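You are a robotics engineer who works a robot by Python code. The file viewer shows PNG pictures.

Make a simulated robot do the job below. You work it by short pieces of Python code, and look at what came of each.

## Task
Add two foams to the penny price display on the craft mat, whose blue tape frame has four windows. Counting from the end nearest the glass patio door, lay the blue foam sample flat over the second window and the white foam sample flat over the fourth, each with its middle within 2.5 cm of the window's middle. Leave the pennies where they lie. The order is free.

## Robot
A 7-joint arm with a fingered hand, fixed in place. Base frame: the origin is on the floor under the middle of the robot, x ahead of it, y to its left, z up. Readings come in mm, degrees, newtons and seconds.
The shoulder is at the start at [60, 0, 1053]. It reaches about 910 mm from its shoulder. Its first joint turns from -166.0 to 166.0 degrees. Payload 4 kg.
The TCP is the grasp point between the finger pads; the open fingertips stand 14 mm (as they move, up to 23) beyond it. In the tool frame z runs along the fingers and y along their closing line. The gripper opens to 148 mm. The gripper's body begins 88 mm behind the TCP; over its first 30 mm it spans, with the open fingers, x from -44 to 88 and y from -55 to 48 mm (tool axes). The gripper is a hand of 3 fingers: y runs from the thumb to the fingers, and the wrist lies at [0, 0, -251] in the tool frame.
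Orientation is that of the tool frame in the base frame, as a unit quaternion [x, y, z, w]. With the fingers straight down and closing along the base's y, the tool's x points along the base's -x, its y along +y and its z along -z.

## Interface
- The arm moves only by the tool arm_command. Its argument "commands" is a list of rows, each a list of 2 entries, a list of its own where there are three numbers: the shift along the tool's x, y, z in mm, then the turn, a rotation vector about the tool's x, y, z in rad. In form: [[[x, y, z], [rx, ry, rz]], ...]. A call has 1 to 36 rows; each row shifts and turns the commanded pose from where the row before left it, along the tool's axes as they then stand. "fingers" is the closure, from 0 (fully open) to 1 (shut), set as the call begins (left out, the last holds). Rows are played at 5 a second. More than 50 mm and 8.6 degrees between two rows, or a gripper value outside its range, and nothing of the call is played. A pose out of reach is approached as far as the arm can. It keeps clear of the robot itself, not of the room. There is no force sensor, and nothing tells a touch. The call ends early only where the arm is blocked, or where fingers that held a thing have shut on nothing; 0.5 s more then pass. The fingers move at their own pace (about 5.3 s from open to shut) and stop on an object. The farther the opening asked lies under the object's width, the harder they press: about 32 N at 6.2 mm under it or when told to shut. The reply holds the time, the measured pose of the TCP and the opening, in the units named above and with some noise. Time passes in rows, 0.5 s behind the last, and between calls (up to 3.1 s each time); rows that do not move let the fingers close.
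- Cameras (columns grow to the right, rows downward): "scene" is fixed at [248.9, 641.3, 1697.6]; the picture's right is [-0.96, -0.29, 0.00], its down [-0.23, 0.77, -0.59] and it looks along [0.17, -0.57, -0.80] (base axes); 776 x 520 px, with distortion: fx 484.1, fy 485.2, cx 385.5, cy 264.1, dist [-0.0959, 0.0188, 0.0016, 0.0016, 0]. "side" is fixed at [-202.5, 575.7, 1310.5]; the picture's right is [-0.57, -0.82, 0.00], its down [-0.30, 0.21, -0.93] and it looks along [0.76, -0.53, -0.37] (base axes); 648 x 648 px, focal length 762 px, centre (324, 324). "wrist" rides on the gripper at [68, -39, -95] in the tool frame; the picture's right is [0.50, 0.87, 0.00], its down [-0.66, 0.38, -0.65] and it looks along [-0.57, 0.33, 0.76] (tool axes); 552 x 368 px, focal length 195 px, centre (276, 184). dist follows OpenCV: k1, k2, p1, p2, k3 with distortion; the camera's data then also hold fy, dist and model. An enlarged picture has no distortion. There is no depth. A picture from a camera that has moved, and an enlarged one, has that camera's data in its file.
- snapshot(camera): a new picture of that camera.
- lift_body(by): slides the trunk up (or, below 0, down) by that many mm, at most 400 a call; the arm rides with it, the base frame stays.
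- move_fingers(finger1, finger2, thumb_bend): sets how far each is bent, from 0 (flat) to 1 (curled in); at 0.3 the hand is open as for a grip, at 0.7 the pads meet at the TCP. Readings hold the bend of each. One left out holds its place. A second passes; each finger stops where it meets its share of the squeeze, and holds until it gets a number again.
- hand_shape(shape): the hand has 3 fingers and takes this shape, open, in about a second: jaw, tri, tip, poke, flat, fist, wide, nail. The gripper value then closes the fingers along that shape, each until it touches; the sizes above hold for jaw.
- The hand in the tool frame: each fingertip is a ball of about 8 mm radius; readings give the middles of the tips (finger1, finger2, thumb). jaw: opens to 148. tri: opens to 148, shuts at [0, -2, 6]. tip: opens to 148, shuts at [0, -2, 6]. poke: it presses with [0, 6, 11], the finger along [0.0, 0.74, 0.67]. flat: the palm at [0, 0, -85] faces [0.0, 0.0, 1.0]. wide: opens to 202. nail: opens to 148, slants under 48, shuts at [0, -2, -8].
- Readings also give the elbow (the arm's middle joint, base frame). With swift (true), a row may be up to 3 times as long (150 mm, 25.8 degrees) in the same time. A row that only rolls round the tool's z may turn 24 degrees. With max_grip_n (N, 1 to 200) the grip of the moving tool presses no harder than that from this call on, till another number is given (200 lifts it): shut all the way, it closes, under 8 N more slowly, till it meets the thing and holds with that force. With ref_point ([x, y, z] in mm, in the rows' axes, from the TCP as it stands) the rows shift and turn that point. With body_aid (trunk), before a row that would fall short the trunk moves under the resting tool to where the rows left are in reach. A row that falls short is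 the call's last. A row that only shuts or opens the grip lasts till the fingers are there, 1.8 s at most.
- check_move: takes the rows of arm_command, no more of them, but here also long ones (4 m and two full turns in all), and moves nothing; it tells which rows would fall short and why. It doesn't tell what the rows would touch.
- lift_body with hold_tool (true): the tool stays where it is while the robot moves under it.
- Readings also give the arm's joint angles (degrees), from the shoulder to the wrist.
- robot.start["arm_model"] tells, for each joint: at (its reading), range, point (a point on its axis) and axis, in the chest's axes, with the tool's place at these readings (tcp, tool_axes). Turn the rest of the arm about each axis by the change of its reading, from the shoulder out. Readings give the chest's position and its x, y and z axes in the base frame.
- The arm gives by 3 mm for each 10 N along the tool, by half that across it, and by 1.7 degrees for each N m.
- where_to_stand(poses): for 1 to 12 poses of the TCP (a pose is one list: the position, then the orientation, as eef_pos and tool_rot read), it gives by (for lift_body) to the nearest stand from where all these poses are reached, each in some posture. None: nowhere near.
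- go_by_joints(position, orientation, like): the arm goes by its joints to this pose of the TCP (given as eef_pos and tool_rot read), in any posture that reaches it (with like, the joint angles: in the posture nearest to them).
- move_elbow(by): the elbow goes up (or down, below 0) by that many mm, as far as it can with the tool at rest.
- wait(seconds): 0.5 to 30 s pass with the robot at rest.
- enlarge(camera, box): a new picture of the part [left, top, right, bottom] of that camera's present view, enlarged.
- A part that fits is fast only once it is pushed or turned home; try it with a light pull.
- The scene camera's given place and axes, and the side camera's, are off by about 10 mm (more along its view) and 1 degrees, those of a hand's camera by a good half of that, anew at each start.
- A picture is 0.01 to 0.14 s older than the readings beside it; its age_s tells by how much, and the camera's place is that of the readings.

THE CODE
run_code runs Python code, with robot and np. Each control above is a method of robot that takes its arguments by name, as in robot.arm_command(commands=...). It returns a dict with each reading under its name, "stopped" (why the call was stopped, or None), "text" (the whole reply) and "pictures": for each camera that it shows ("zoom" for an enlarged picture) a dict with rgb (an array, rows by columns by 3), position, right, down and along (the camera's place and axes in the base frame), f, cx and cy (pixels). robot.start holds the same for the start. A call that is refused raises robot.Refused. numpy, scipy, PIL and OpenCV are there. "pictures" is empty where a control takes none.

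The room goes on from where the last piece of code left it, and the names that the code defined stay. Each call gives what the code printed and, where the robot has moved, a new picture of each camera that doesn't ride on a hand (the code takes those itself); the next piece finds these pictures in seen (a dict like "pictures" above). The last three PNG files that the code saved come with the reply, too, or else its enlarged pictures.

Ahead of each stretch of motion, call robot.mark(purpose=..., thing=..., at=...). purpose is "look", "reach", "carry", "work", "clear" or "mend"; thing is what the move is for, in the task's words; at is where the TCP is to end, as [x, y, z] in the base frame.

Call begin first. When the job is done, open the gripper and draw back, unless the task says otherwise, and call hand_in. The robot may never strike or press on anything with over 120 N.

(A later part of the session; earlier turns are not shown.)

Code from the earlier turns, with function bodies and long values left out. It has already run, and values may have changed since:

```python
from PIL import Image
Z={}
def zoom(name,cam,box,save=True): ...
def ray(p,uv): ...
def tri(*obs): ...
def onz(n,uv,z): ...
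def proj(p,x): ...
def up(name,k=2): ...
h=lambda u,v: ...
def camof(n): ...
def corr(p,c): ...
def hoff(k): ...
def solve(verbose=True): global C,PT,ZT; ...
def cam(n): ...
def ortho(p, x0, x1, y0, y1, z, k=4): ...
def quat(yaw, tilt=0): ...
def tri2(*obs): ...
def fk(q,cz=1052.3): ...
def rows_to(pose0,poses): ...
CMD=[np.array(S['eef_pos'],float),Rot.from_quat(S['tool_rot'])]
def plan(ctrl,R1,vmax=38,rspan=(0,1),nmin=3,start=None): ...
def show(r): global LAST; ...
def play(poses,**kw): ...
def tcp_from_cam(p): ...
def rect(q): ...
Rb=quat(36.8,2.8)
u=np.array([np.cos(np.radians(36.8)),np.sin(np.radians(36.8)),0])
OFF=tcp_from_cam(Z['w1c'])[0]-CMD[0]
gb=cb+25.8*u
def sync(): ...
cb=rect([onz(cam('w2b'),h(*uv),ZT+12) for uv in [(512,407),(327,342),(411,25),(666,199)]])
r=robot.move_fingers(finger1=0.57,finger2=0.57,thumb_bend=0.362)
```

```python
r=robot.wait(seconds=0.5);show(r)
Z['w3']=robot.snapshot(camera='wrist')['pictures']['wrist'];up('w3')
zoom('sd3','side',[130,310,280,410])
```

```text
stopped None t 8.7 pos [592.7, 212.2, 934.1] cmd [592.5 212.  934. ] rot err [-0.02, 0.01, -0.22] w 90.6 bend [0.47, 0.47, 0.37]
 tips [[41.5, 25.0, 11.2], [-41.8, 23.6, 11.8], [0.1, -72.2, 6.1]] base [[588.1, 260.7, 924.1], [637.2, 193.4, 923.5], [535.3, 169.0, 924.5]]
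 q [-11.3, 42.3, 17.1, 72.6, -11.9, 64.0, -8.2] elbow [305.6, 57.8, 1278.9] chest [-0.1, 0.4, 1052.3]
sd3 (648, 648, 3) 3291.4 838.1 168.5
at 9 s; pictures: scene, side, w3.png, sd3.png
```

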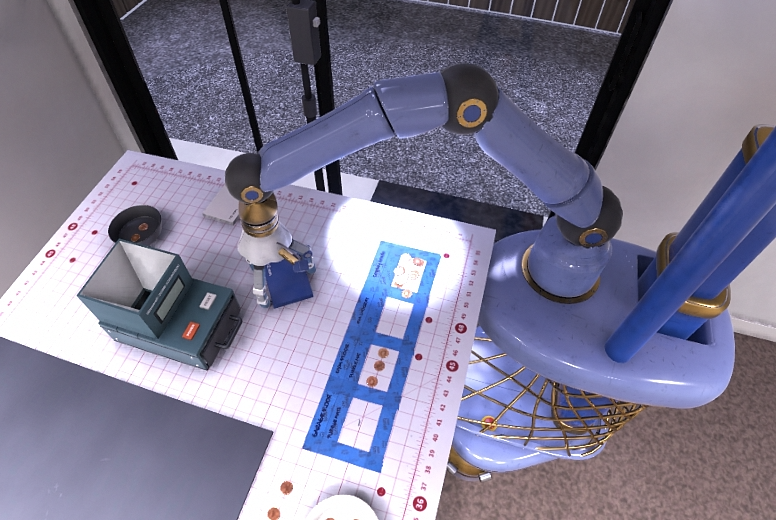

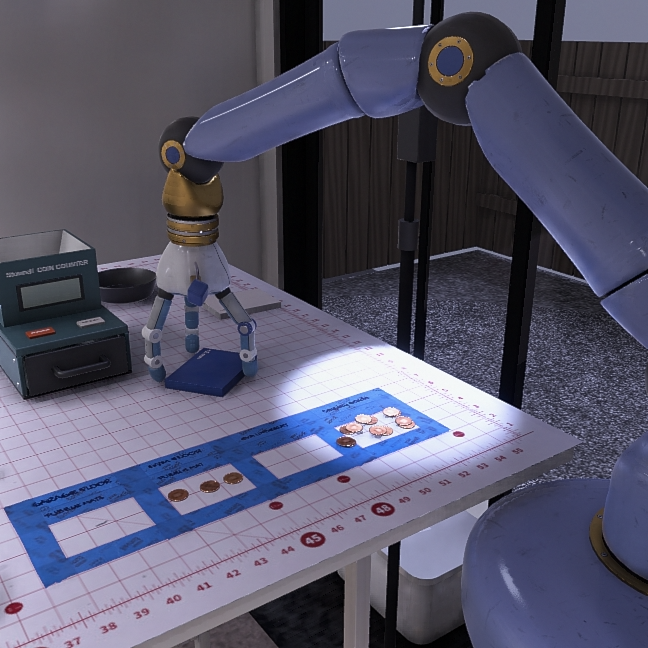

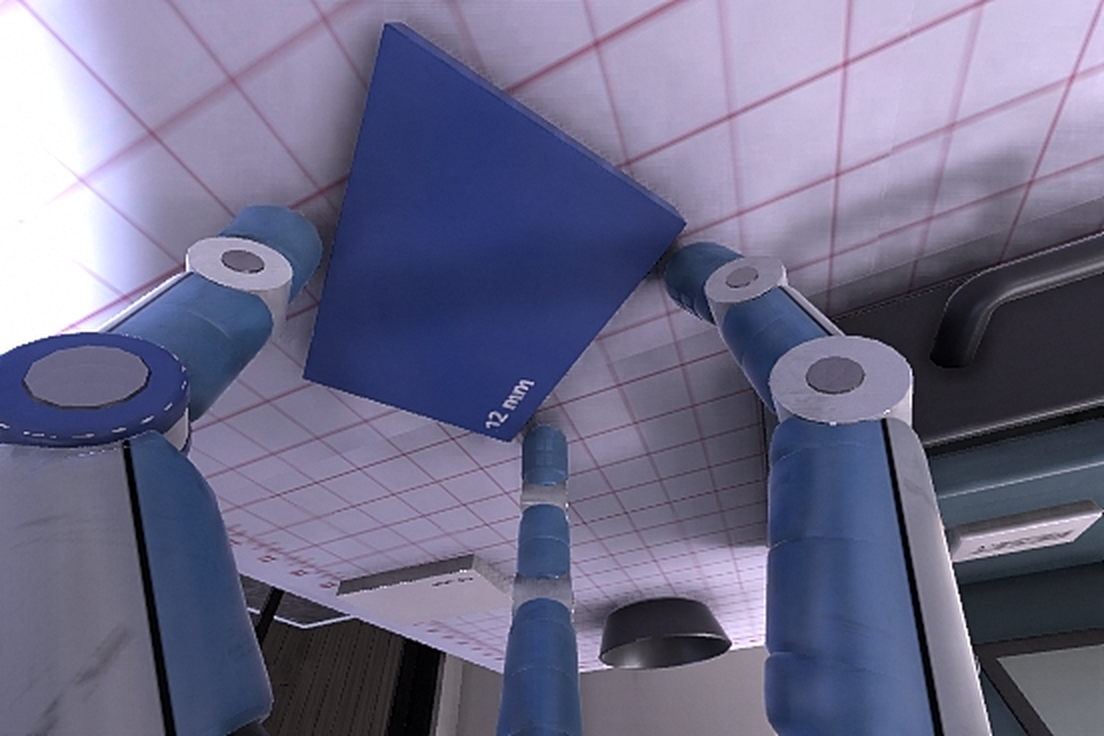

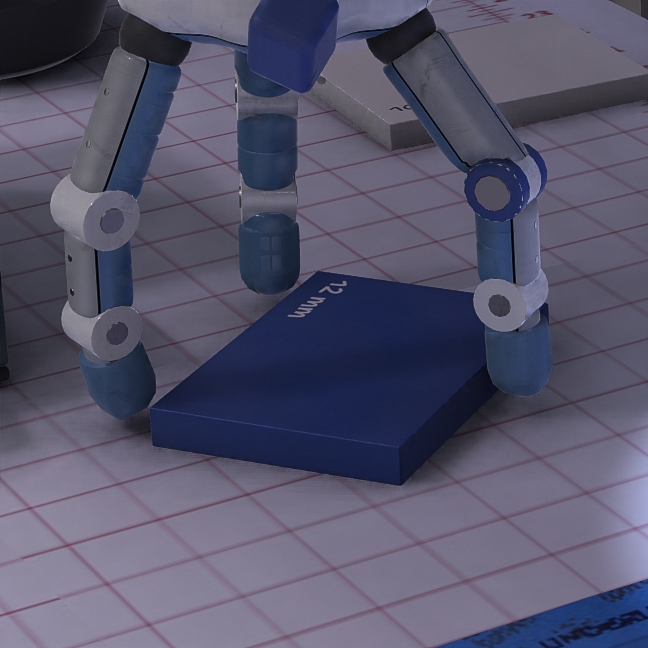

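```python
gb=gb-[0,0,4.5]
robot.mark(purpose='reach',thing='blue foam sample',at=gb.tolist())
r=play([(gb,Rb)]*6)
Z['w4']=robot.snapshot(camera='wrist')['pictures']['wrist'];up('w4')
zoom('sd4','side',[130,310,280,410])
```

```text
stopped None t 10.4 pos [591.4, 211.9, 929.2] cmd [592.5 212.  929.5] rot err [-0.02, 0.01, -0.22] w 83.4 bend [0.54, 0.54, 0.37]
 tips [[31.7, 17.7, 7.3], [-30.6, 18.0, 6.8], [0.2, -75.2, 5.8]] base [[586.7, 248.1, 922.8], [624.4, 198.5, 923.3], [531.5, 167.0, 919.7]]
 q [-11.3, 42.5, 17.0, 73.2, -12.0, 63.3, -8.1] elbow [310.1, 61.7, 1276.7] chest [-0.1, 0.4, 1052.3]
sd4 (648, 648, 3) 3291.4 838.1 168.5
at 10 s; pictures: scene, side, w4.png, sd4.png
```

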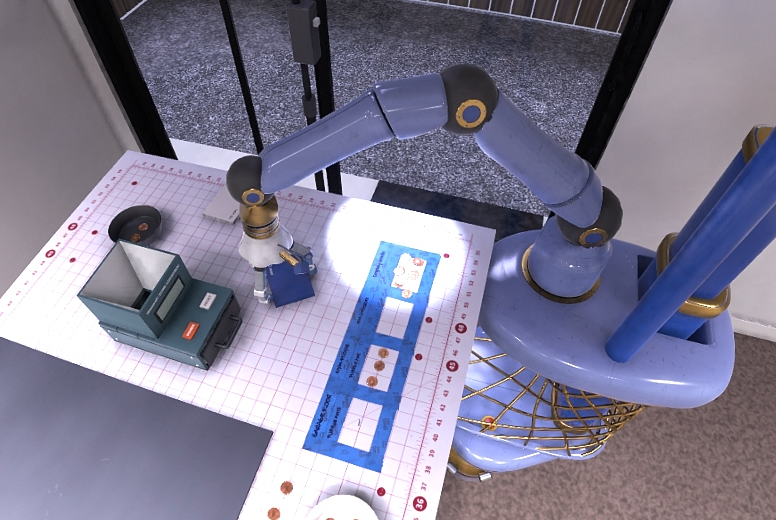

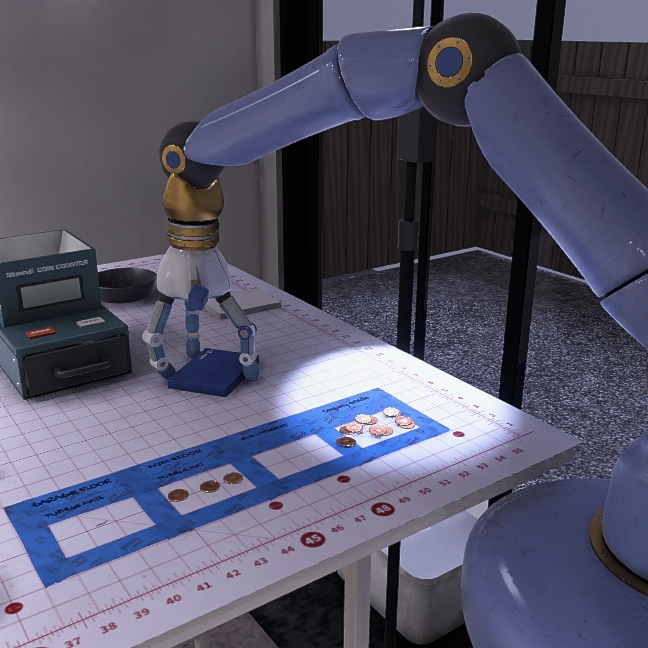

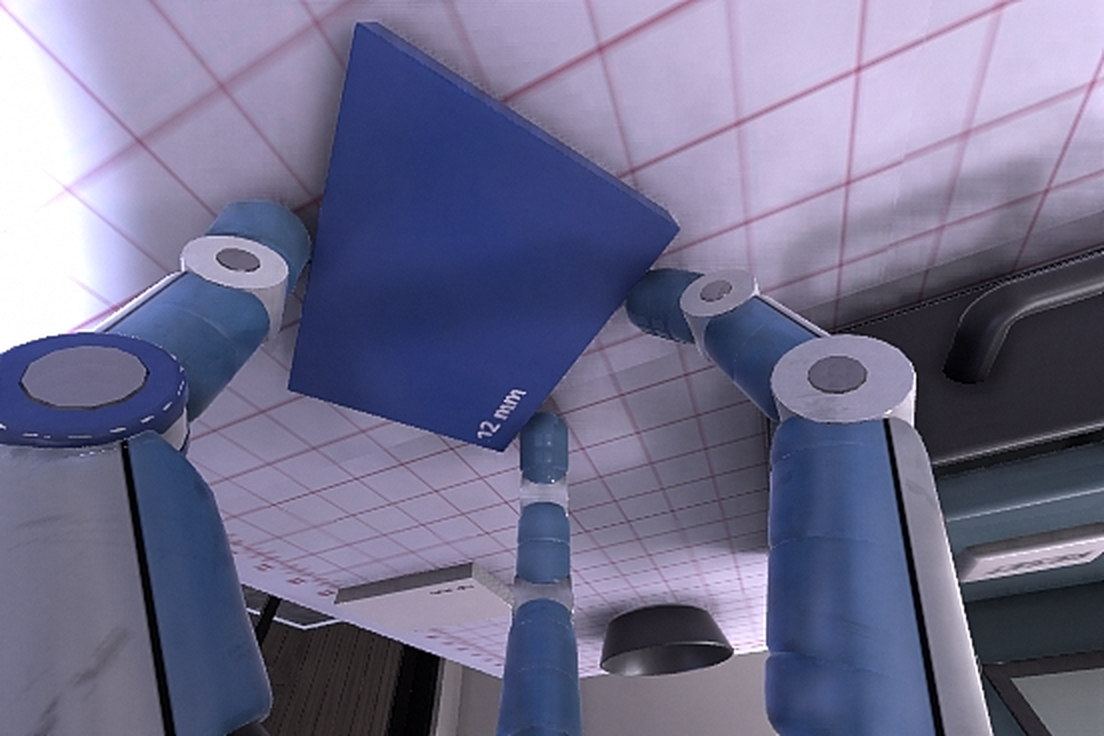

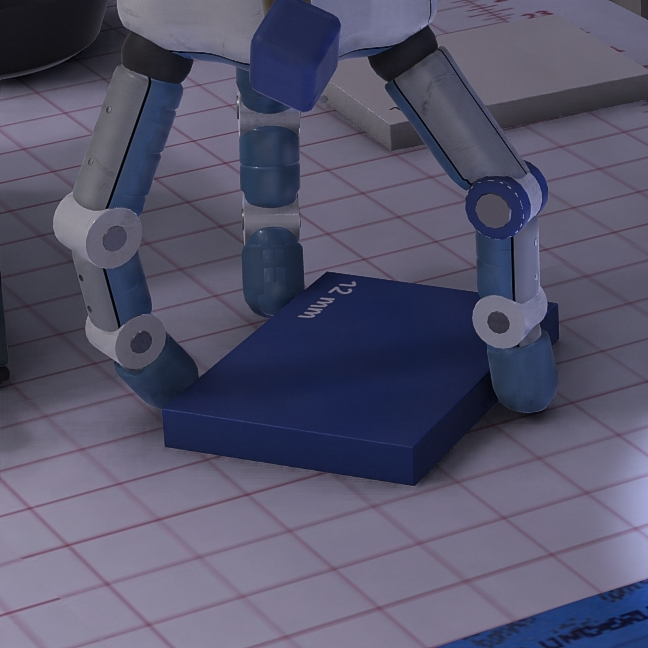

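```python
for a_,b_ in [((327,271),(503,452)),((559,303),(288,388)),((414,446),(356,23)),((163,410),(680,230))]:
    print(tri2(('sd4',a_),('w4',h(*b_))))
robot.mark(purpose='carry',thing='blue foam sample',at=[380,226,930])
r=play(plan([gb+[-3,-2,30]],Rb,vmax=10))
Z['w5']=robot.snapshot(camera='wrist')['pictures']['wrist'];up('w5')
zoom('sd5','side',[130,290,280,410])
```

```text
(array([632.1, 177.3, 921.6]), [0.5, 0.5])
(array([570.2, 132.4, 922.5]), [0.5, 0.5])
(array([509.2, 212.6, 922.3]), [1.0, 1.0])
(array([570.7, 258.6, 920.7]), [0.3, 0.3])
stopped None t 11.8 pos [589.6, 211.6, 958.7] cmd [589.5 210.  959.5] rot err [-0.07, 0.16, -0.22] w 82.0 bend [0.56, 0.56, 0.37]
 tips [[30.0, 17.1, 6.8], [-29.1, 17.1, 5.3], [0.2, -75.2, 5.8]] base [[585.4, 246.1, 952.8], [621.0, 198.8, 954.2], [529.7, 166.7, 949.1]]
 q [-11.2, 40.5, 17.4, 71.2, -11.4, 67.1, -8.5] elbow [295.8, 55.8, 1286.5] chest [-0.1, 0.4, 1052.3]
sd5 (648, 648, 3) 3291.4 838.1 211.7
at 12 s; pictures: scene, side, w5.png, sd5.png
```

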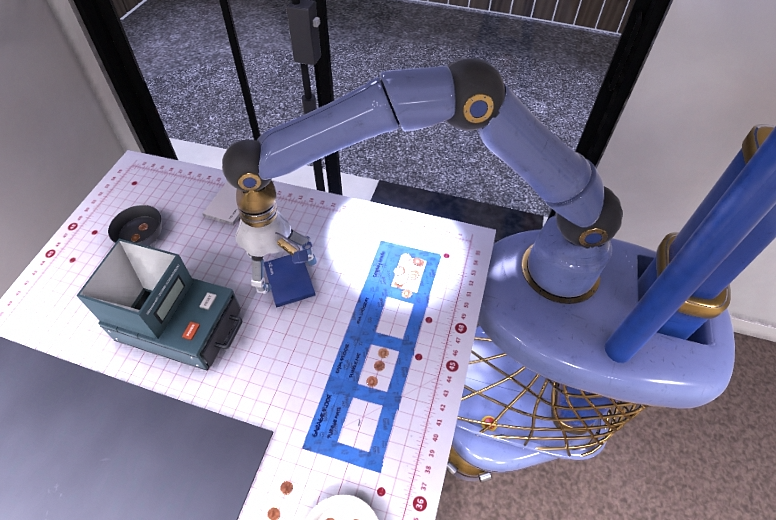

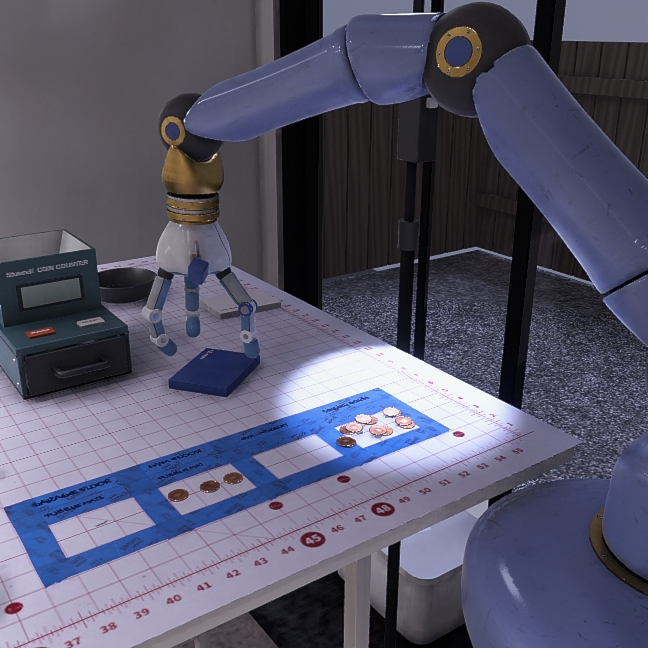

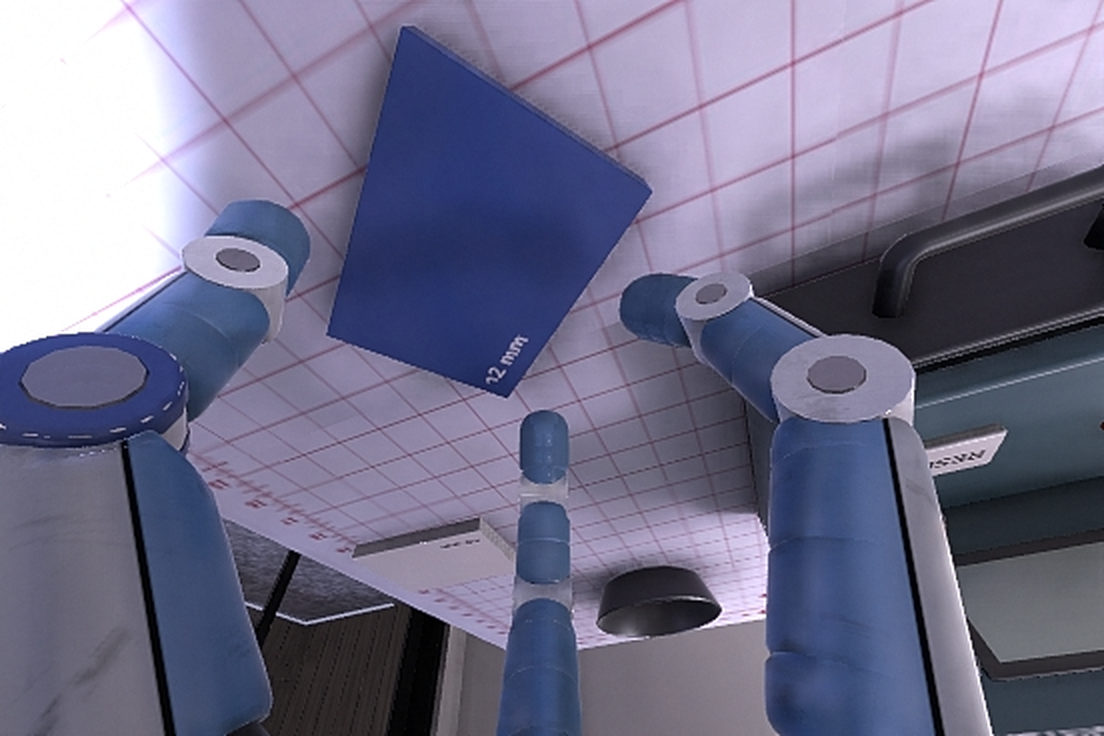

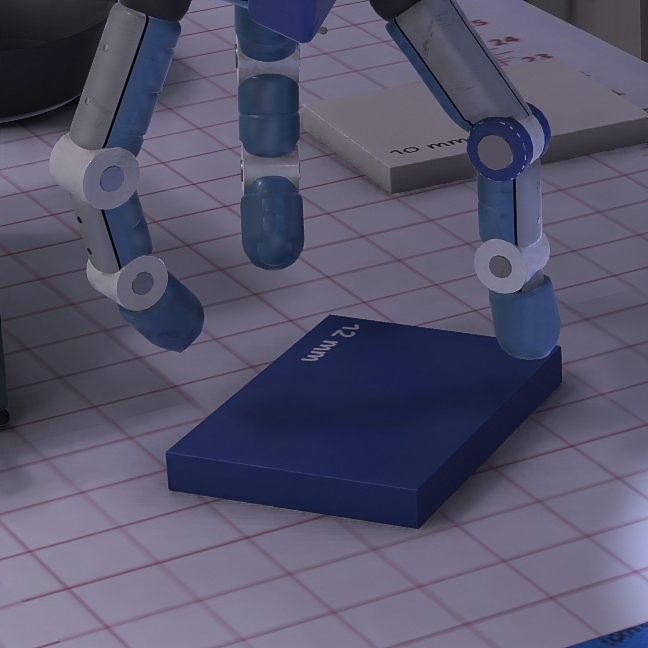

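```python
Z['w5b'],t,Rm=sync()
q=[onz(cam('w5'),h(*uv),ZT+12) for uv in [(508,398),(327,333),(401,28),(652,192)]];cb=rect(q)
def heading(q):
    e=[q[(i+1)%4]-q[i] for i in range(4)];a=sum((v[0]+1j*v[1])**4 for v in e);return np.degrees(np.angle(a))/4
yaw=heading(q);print(yaw)
Rb=quat(yaw,0);u=Rb.apply([0,1,0])
gb=cb+(38.1+8+2.5-17.0)*u;gb[2]=925.2
robot.mark(purpose='mend',thing='blue foam sample',at=gb.tolist())
r=robot.move_fingers(thumb_bend=0.32);show(r)
ft=np.array(r['fingertips']);gap=ft[:2,1].mean()-ft[2,1];print('gap',gap)
```

```text
settled [590.1 213.2 957.7] cmd [589.5 210.  959.5] [0.14, 0.02, -0.26]
mid [568.8 194.6 922.7] sides [ 75.3  99.4  75.2 100.4] dirs [-143.1  127.6   37.7  -52.4]
37.513336433051336
stopped None t 13.1 pos [589.7, 211.6, 958.4] cmd [589.5 210.  959.5] rot err [-0.02, 0.01, -0.22] w 90.6 bend [0.56, 0.56, 0.32]
 tips [[30.0, 17.1, 6.8], [-29.1, 17.1, 5.3], [0.6, -83.4, 4.9]] base [[585.5, 246.0, 952.4], [621.1, 198.8, 953.9], [523.0, 162.1, 949.4]]
 q [-11.2, 40.5, 17.3, 71.2, -11.4, 67.1, -8.5] elbow [295.8, 55.8, 1286.5] chest [-0.1, 0.4, 1052.3]
gap 100.5
at 13 s; pictures: scene, side
```

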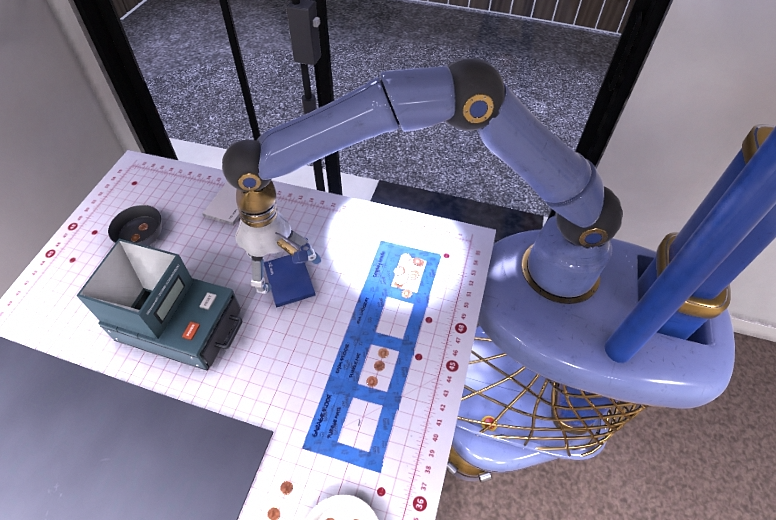

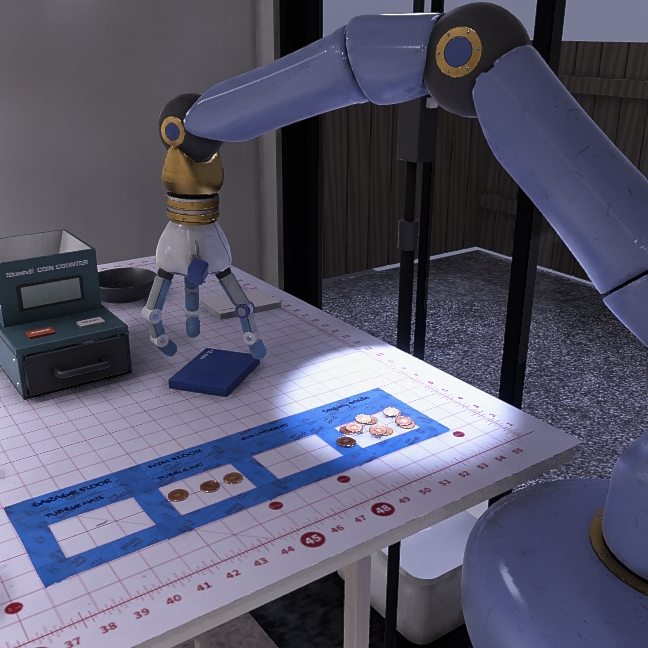

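```python
cs=rect([onz(cam('sd5'),uv,ZT+12) for uv in [(329,315),(562,347),(418,490),(166,453)]])
cb=(cb+cs)/2
Rb=quat(37.3,0.3);u=Rb.apply([0,1,0])
gb=cb+(38.1+8+3.5-17.0)*u;gb[2]=925.5
robot.mark(purpose='mend',thing='blue foam sample',at=gb.tolist())
r=play(plan([gb+[0,0,18],gb],Rb,vmax=11))
r=robot.move_fingers(thumb_bend=0.44);show(r)
Z['w6']=robot.snapshot(camera='wrist')['pictures']['wrist'];up('w6')
zoom('sd6','side',[130,310,280,410])
```

```text
mid [567.8 196.2 922.7] sides [ 76.  101.   75.3 101.9] dirs [-143.1  127.1   37.6  -52.5]
stopped None t 14.5 pos [592.6, 216.9, 925.0] cmd [594.2 215.1 925.5] rot err [-0.26, -0.11, 0.28] w 90.5 bend [0.56, 0.56, 0.32]
 tips [[30.0, 17.1, 6.8], [-29.1, 17.1, 5.3], [0.6, -83.4, 4.9]] base [[588.2, 251.2, 918.3], [623.8, 204.0, 919.9], [525.7, 167.2, 919.3]]
 q [-12.8, 45.2, 16.4, 68.6, -12.4, 67.2, -7.8] elbow [316.6, 70.0, 1264.1] chest [-0.2, 0.4, 1052.4]
stopped None t 15.8 pos [594.5, 215.5, 925.9] cmd [594.2 215.1 925.5] rot err [-0.32, 0.05, 0.28] w 75.9 bend [0.55, 0.55, 0.43]
 tips [[30.2, 19.2, 6.3], [-29.0, 19.1, 5.7], [-0.3, -66.7, 6.5]] base [[591.7, 251.2, 919.8], [627.3, 203.9, 920.4], [541.5, 175.1, 918.7]]
 q [-12.7, 45.2, 16.4, 68.7, -12.4, 67.2, -7.8] elbow [316.6, 70.0, 1264.1] chest [-0.3, 0.3, 1052.4]
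sd6 (648, 648, 3) 3291.4 838.1 168.5
at 16 s; pictures: scene, side, w6.png, sd6.png
```

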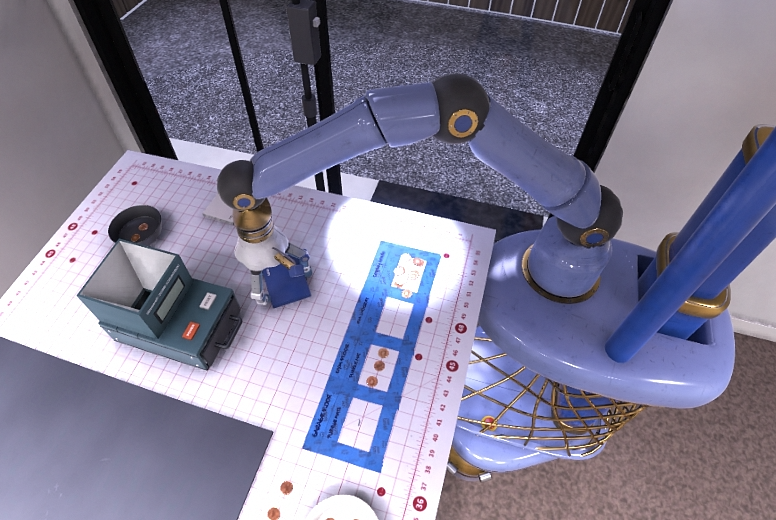

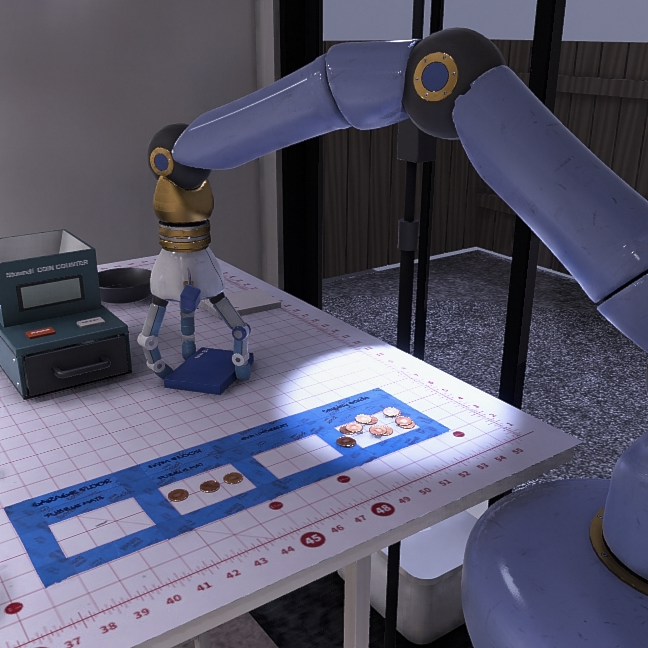

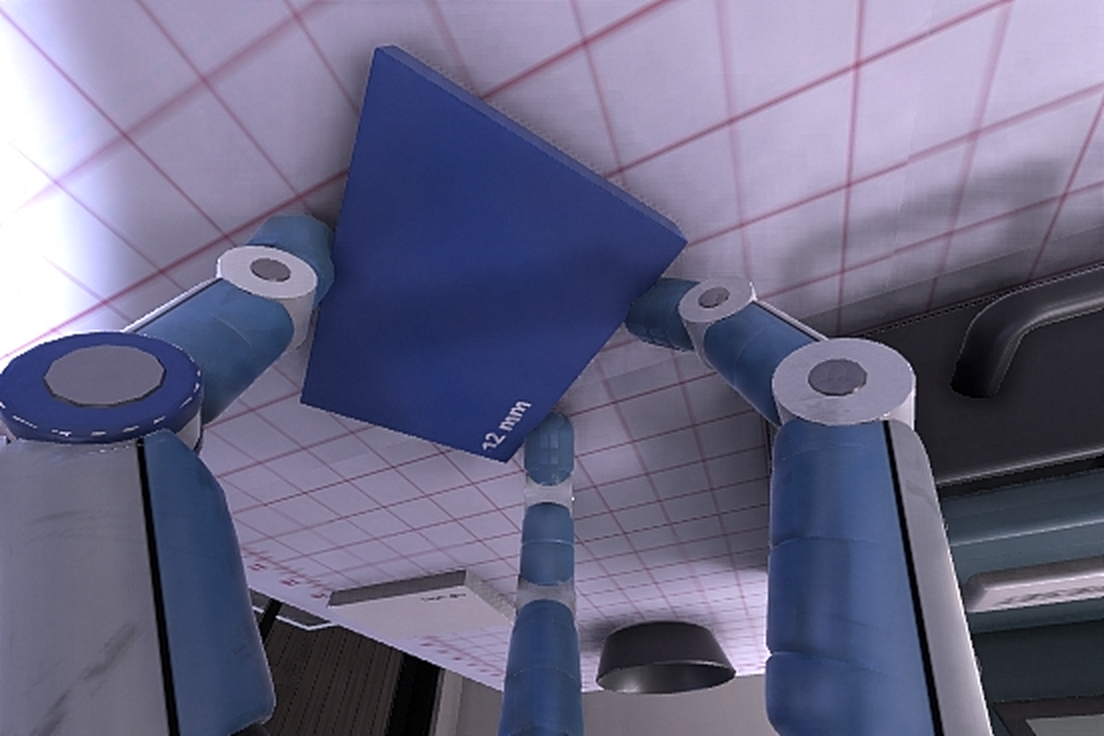

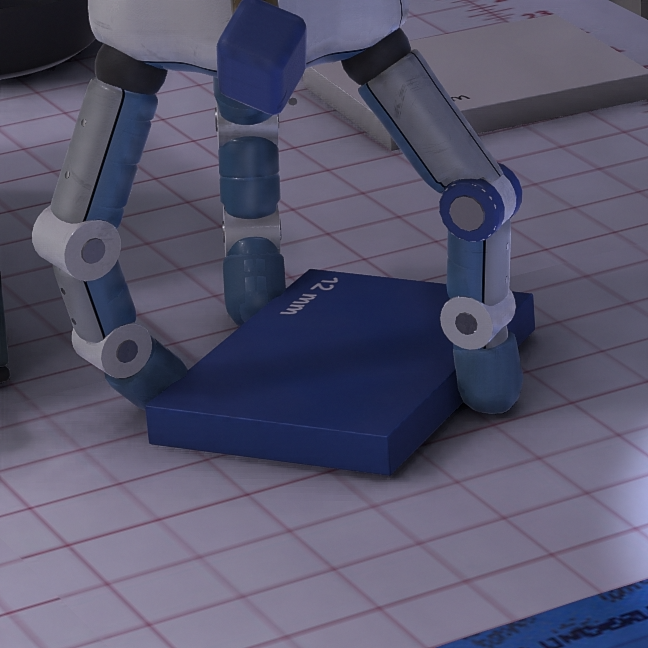

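```python
q=np.array([tri2(('sd6',a_),('w6',h(*b_)))[0] for a_,b_ in [((308,268),(508,463)),((535,294),(300,401)),((387,436),(375,47)),((147,406),(688,241))]])
t,Rm=tcp_from_cam(Z['w6']);ql=Rm.inv().apply(q-t);print(q,ql,ql.mean(0))
Rp=quat(0.2,0.3);tgt=np.array([352.4,226.0,ZT+12])
pp=tgt-Rp.apply(ql.mean(0));print(pp)
pl=plan([gb+[-5,-3,50],pp+[15,0,55],pp+[0,0,18]],Rp,vmax=32,rspan=(.12,.85))
ck=robot.check_move(commands=rows_to(tuple(CMD),pl));print(len(pl),ck['text'])
if 'every row' in ck['text']:
    robot.mark(purpose='carry',thing='blue foam sample',at=pp.tolist())
    r=play(pl)
    Z['w7']=robot.snapshot(camera='wrist')['pictures']['wrist'];up('w7')
```

```text
[[640.1 179.2 920.5]
 [577.4 136.  924.4]
 [515.7 216.7 924.1]
 [575.  261.5 921.1]] [[-57.3  14.5   6.6]
 [-54.1 -61.6   2. ]
 [ 47.6 -62.3   2.4]
 [ 47.5  12.    5.9]] [ -4.1 -24.4   4.2]
[376.7 230.2 927. ]
12 every row is in reach
fingertips at the last pose, as now bent (base frame): [[395.0, 261.0, 939.0], [395.0, 202.0, 938.0], [309.0, 231.0, 937.0]]
stopped None t 18.7 pos [375.7, 231.6, 942.3] cmd [376.7 230.2 945. ] rot err [-0.11, 0.08, 0.04] w 63.2 bend [0.56, 0.56, 0.46]
 tips [[30.0, 15.9, 6.3], [-29.9, 16.4, 5.6], [0.7, -56.5, 6.4]] base [[391.6, 261.7, 936.2], [392.2, 201.8, 936.8], [319.2, 232.1, 935.5]]
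 q [-24.2, 14.2, 13.9, 115.3, -4.8, 50.5, 40.4] elbow [164.2, 57.0, 1369.7] chest [-0.1, 0.5, 1052.3]
at 19 s; pictures: scene, side, w7.png
```

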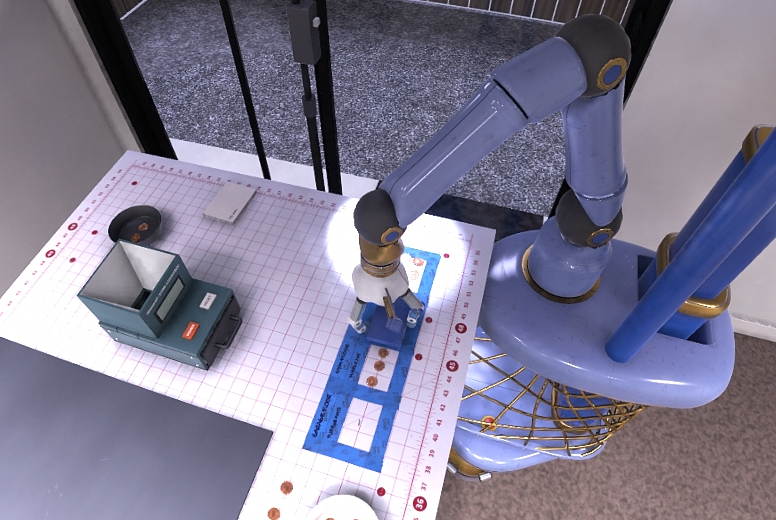

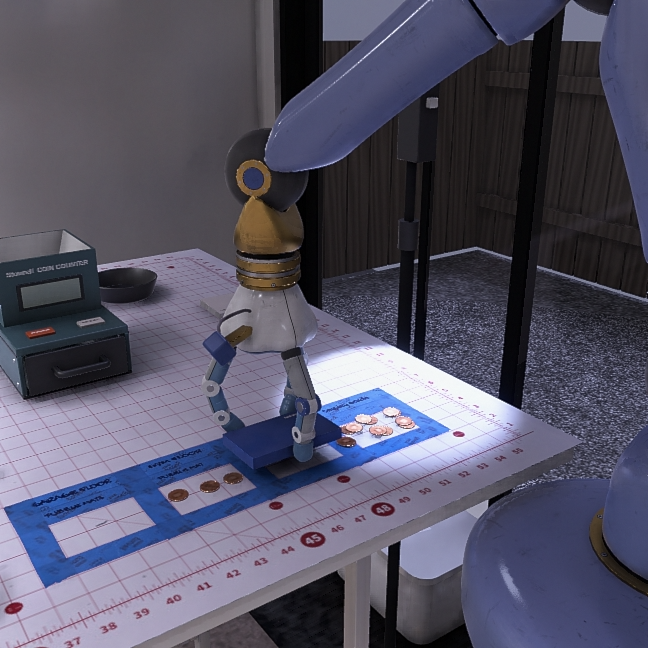

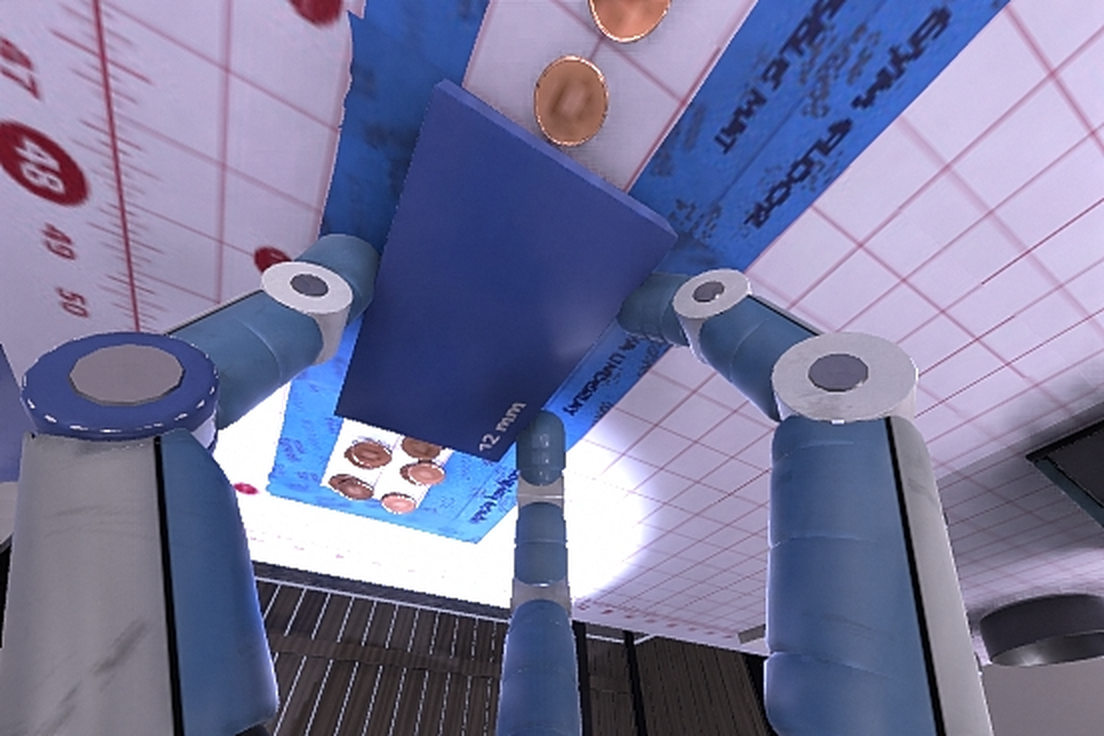

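```python
zoom('sd7','side',[205,395,370,495]);zoom('sc7','scene',[335,285,425,370])
Image.fromarray(np.vstack([ortho(cam(n),310,400,120,330,ZT+1.5,5) for n in('sc_pen','w7','sd7')])).save('o1.png')
```

```text
sd7 (648, 648, 3) 2992.2 467.3 -151.2
sc7 (519, 776, 3) 2948.8 422.0 -127.2
at 19 s; pictures: sd7.png, sc7.png, o1.png
```

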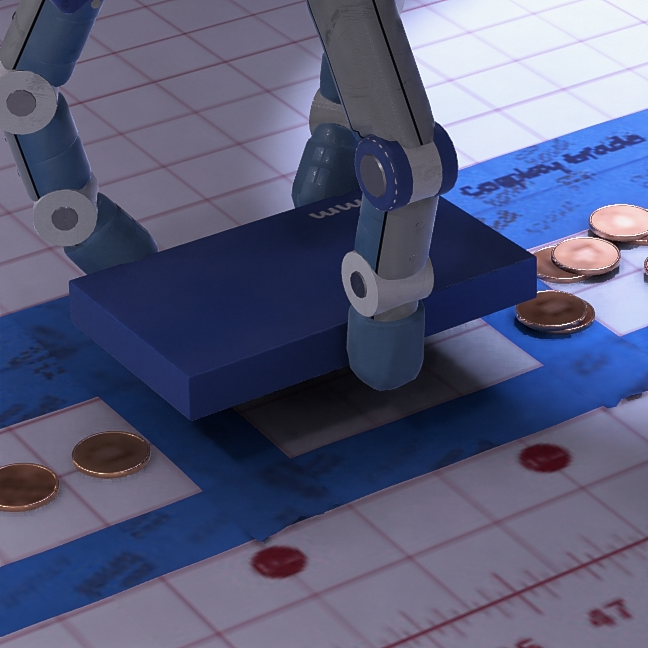

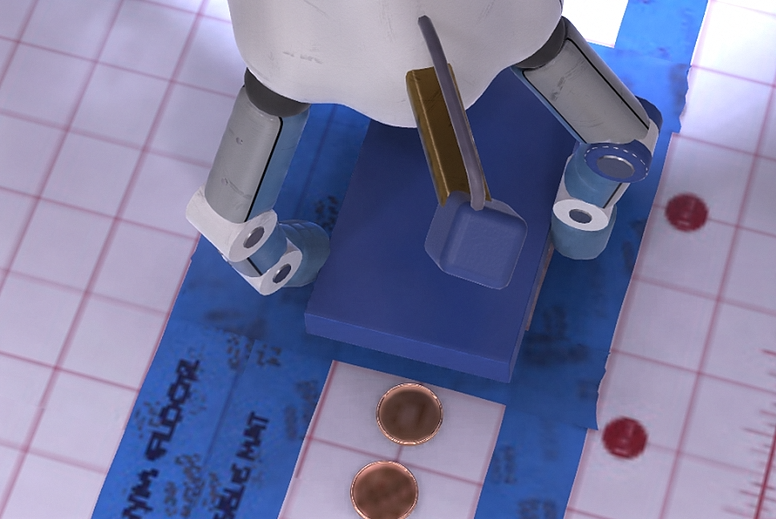

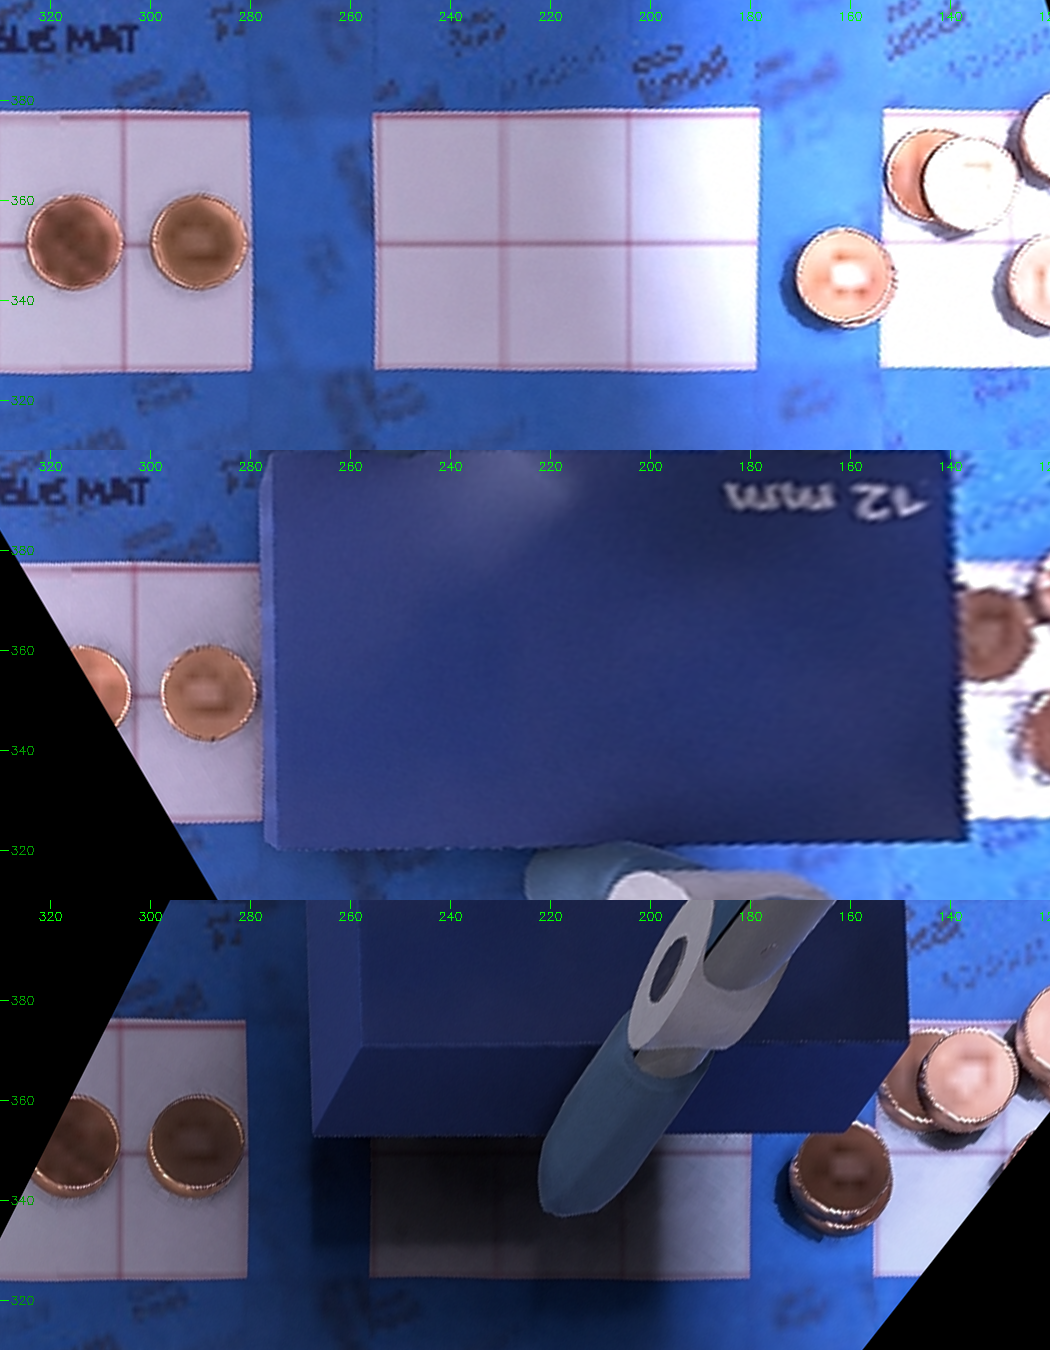

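```python
def shifted(n,new,d):
    Z[new]=dict(Z[n]);Z[new]['position']=Z[n]['position']+np.array(d)
shifted('w7','w7s',[0.1,1.9,0]);shifted('sd7','sd7s',[0,-0.5,0])
print(tri2(('sd7s',(189,376)),('sc7',(513,362)),('w7s',h(435,87))))
print(tri2(('sd7s',(68,281)),('sc7',(304,313)),('w7s',h(677,236))))
print(tri2(('sd7s',(536,256)),('w7s',h(334,414))))
print('bottom',tri2(('sd7s',(191,421)),('sc7',(510,382)),('w7s',h(446,79))),tri2(('sd7s',(70,324)),('sc7',(306,333)),('w7s',h(662,217))))
print(onz(cam('w7s'),h(498,462),939))
p,t,Rm=sync()
```

```text
(array([324.8, 282. , 944.2]), [0.4, 0.8, 0.5])
(array([384.4, 282.8, 941.9]), [0.0, 0.3, 0.4])
(array([326.3, 181. , 943.5]), [0.1, 0.1])
bottom (array([324.8, 282.2, 932.1]), [0.2, 0.4, 0.1]) (array([384. , 282.8, 929.7]), [0.3, 0.5, 0.7])
[386.8 177.6 939. ]
settled [377.2 233.4 944. ] cmd [376.7 230.2 945. ] [-0.11, -0.02, 0.05]
at 19 s; pictures: none, as the robot has not moved
```

```python
Rp=quat(-0.4,0.3);pp=np.array([379.7,225.0,926.0])
robot.mark(purpose='carry',thing='blue foam sample',at=pp.tolist())
r=play(plan([pp+[0,0,15],pp+[0,0,6]],Rp,vmax=9))
Z['w8'],t,Rm=sync();up('w8')
zoom('sd8','side',[205,395,370,495]);zoom('sc8','scene',[335,285,425,370])
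```

```text
stopped None t 19.6 pos [378.8, 225.5, 931.4] cmd [379.7 225.  932. ] rot err [-0.19, 0.0, -0.16] w 62.5 bend [0.56, 0.56, 0.46]
 tips [[30.2, 15.4, 6.1], [-29.9, 16.4, 5.6], [0.3, -55.9, 7.2]] base [[394.4, 255.6, 925.4], [395.1, 195.5, 925.9], [323.0, 226.0, 923.7]]
 q [-23.7, 15.2, 13.3, 116.5, -5.0, 48.3, 40.2] elbow [168.7, 56.2, 1368.6] chest [-0.2, 0.4, 1052.3]
settled [380.  226.1 931. ] cmd [379.7 225.  932. ] [0.0, 0.1, -0.15]
sd8 (648, 648, 3) 2992.2 467.3 -151.2
sc8 (519, 776, 3) 2948.8 422.0 -127.2
at 20 s; pictures: scene, side, w8.png, sd8.png, sc8.png
```

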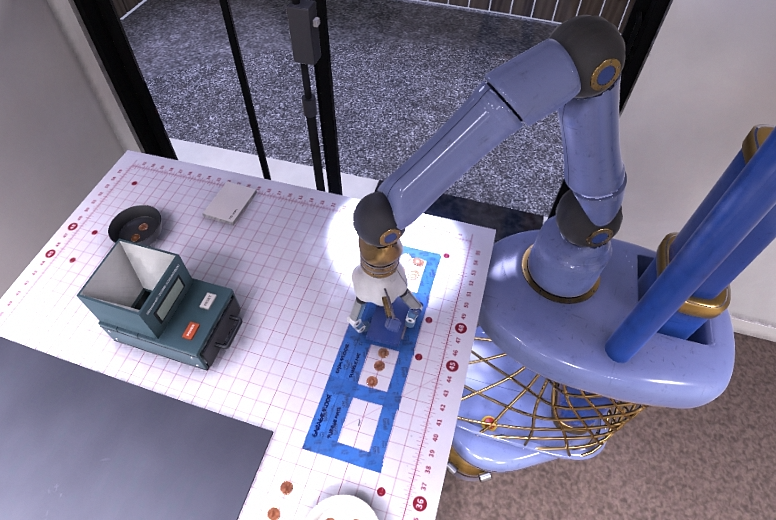

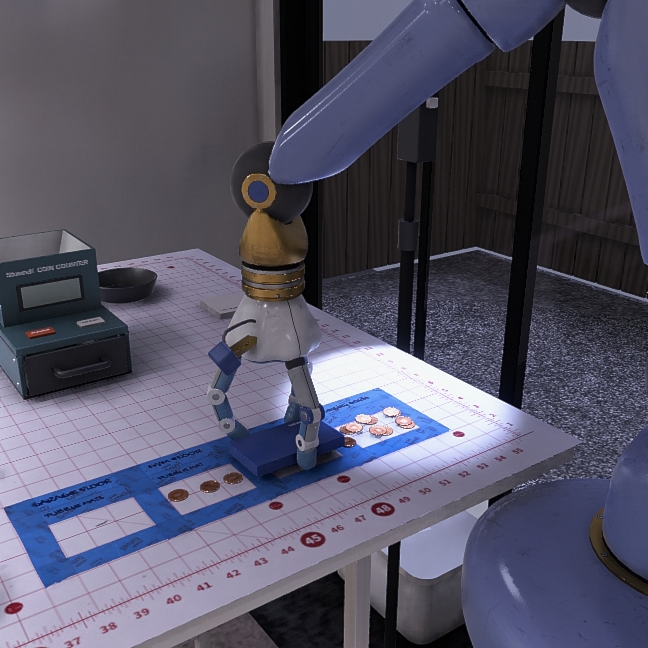

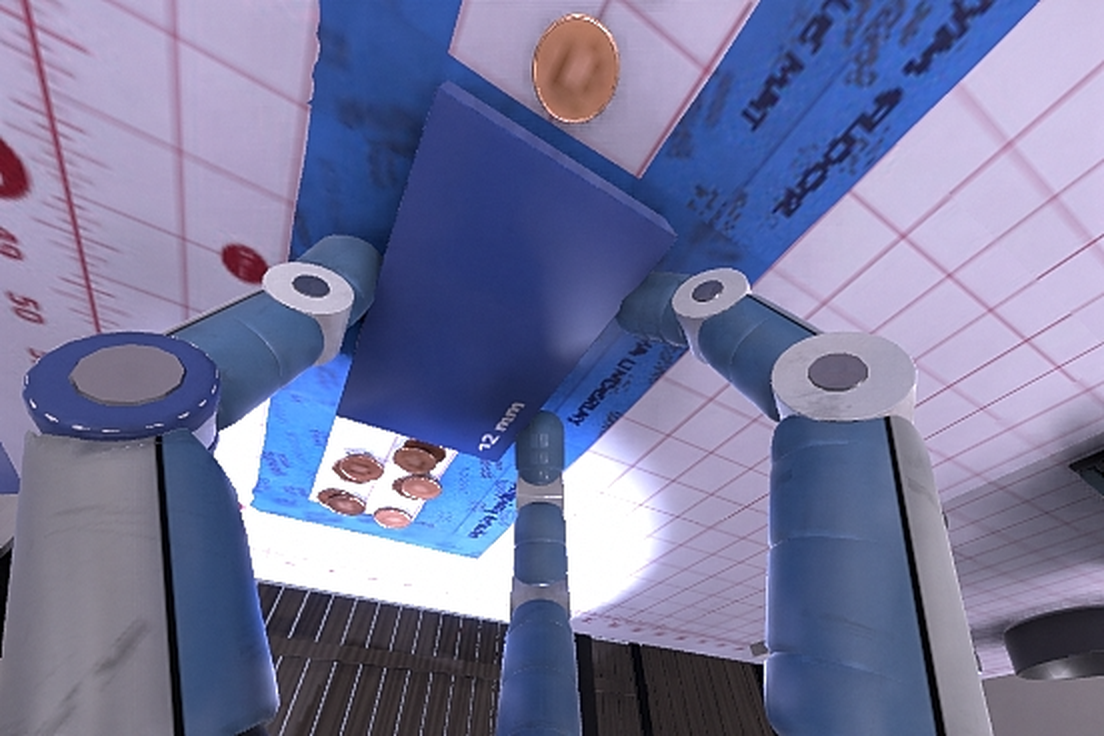

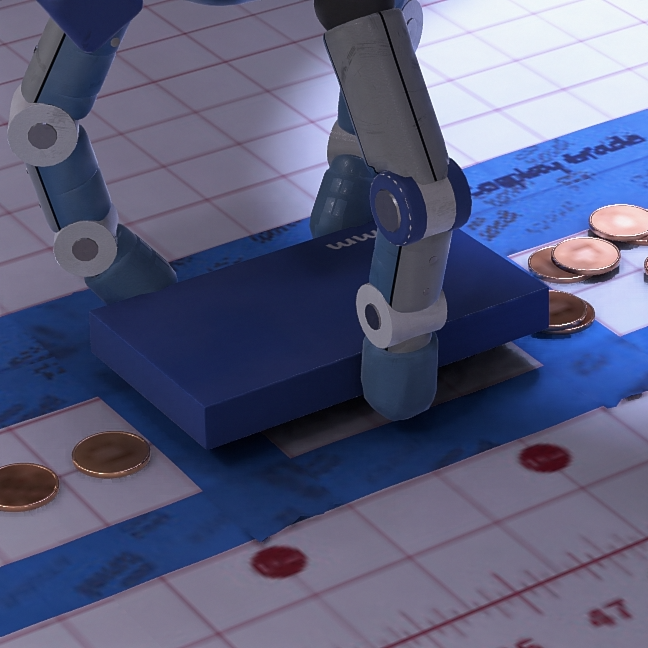

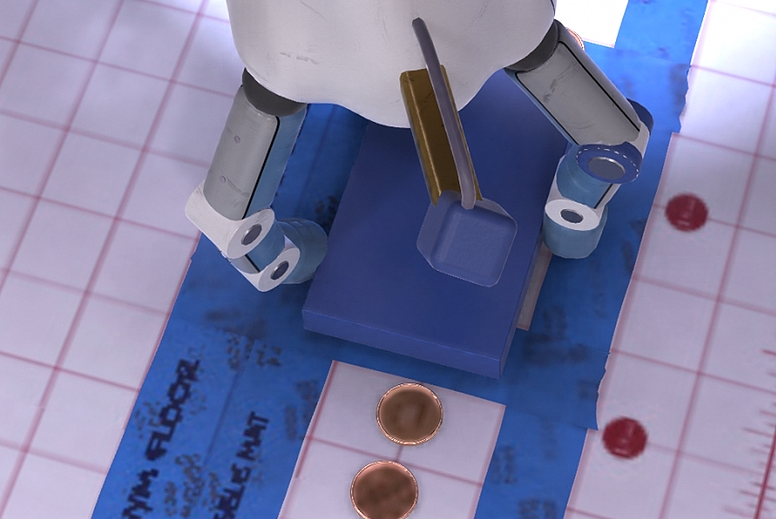

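```python
pen=onz(cam('sc8'),(409,412),ZT+1.5);d=pen-onz(cam('w8'),h(576,69),ZT+1.5);print(pen,d)
shifted('w8','w8s',d);shifted('sd8','sd8s',[0,-0.5,0])
print(tri2(('sd8s',(205,406)),('sc8',(501,358)),('w8s',h(437,89))))
print(tri2(('sd8s',(89,311)),('sc8',(302,310)),('w8s',h(677,236))))
print(tri2(('sd8s',(549,287)),('w8s',h(336,415))))
print('bottom',tri2(('sd8s',(207,451)),('sc8',(499,378)),('w8s',h(448,81))),tri2(('sd8s',(91,353)),('sc8',(304,330)),('w8s',h(662,217))))
```

```text
[351.8 289.6 912.2] [1.1 1.5 0. ]
(array([329.6, 275.1, 931.2]), [0.6, 0.5, 0.5])
(array([387.9, 275.6, 929.3]), [0.1, 0.2, 0.2])
(array([330.3, 173.7, 930.5]), [0.2, 0.2])
bottom (array([329.5, 275.2, 918.9]), [0.5, 0.1, 0.4]) (array([387.5, 275.5, 917.1]), [0.3, 0.3, 0.6])
at 20 s; pictures: none, as the robot has not moved
```

```python
pp=np.array([379.7,226.8,926.7])
robot.mark(purpose='carry',thing='blue foam sample',at=pp.tolist())
r=play(plan([pp+[0,0,3.5],pp],Rp,vmax=6))
robot.mark(purpose='clear',thing='blue foam sample',at=(pp+[8,0,40]).tolist())
r=robot.move_fingers(thumb_bend=0.31);show(r)
Z['w9'],t,Rm=sync();up('w9')
zoom('sd9','side',[205,395,370,495]);zoom('sc9','scene',[335,285,425,370])
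```

```text
stopped None t 20.5 pos [378.8, 227.5, 926.4] cmd [379.7 226.8 926.7] rot err [-0.19, 0.0, -0.16] w 62.2 bend [0.56, 0.56, 0.46]
 tips [[30.2, 15.4, 6.1], [-30.6, 14.9, 5.5], [0.3, -55.9, 7.2]] base [[394.4, 257.6, 920.4], [393.6, 196.8, 921.0], [323.0, 228.0, 918.7]]
 q [-24.1, 16.1, 13.3, 116.5, -5.4, 47.6, 40.7] elbow [174.0, 60.0, 1367.8] chest [-0.1, 0.5, 1052.3]
stopped None t 21.8 pos [379.9, 228.9, 925.3] cmd [379.7 226.8 926.7] rot err [-0.27, 0.08, -0.16] w 74.4 bend [0.56, 0.56, 0.47]
 tips [[30.1, 15.4, 7.0], [-30.7, 16.8, 5.4], [-0.1, -68.5, 8.2]] base [[395.5, 258.9, 918.5], [396.6, 198.1, 920.0], [311.5, 229.1, 916.4]]
 q [-24.0, 16.1, 13.3, 116.4, -5.3, 47.7, 40.7] elbow [170.3, 58.0, 1366.2] chest [-0.1, 0.4, 1052.4]
settled [380.7 228.1 926. ] cmd [379.7 226.8 926.7] [-0.03, 0.06, -0.1]
sd9 (648, 648, 3) 2992.2 467.3 -151.2
sc9 (519, 776, 3) 2948.8 422.0 -127.2
at 22 s; pictures: scene, side, w9.png, sd9.png, sc9.png
```

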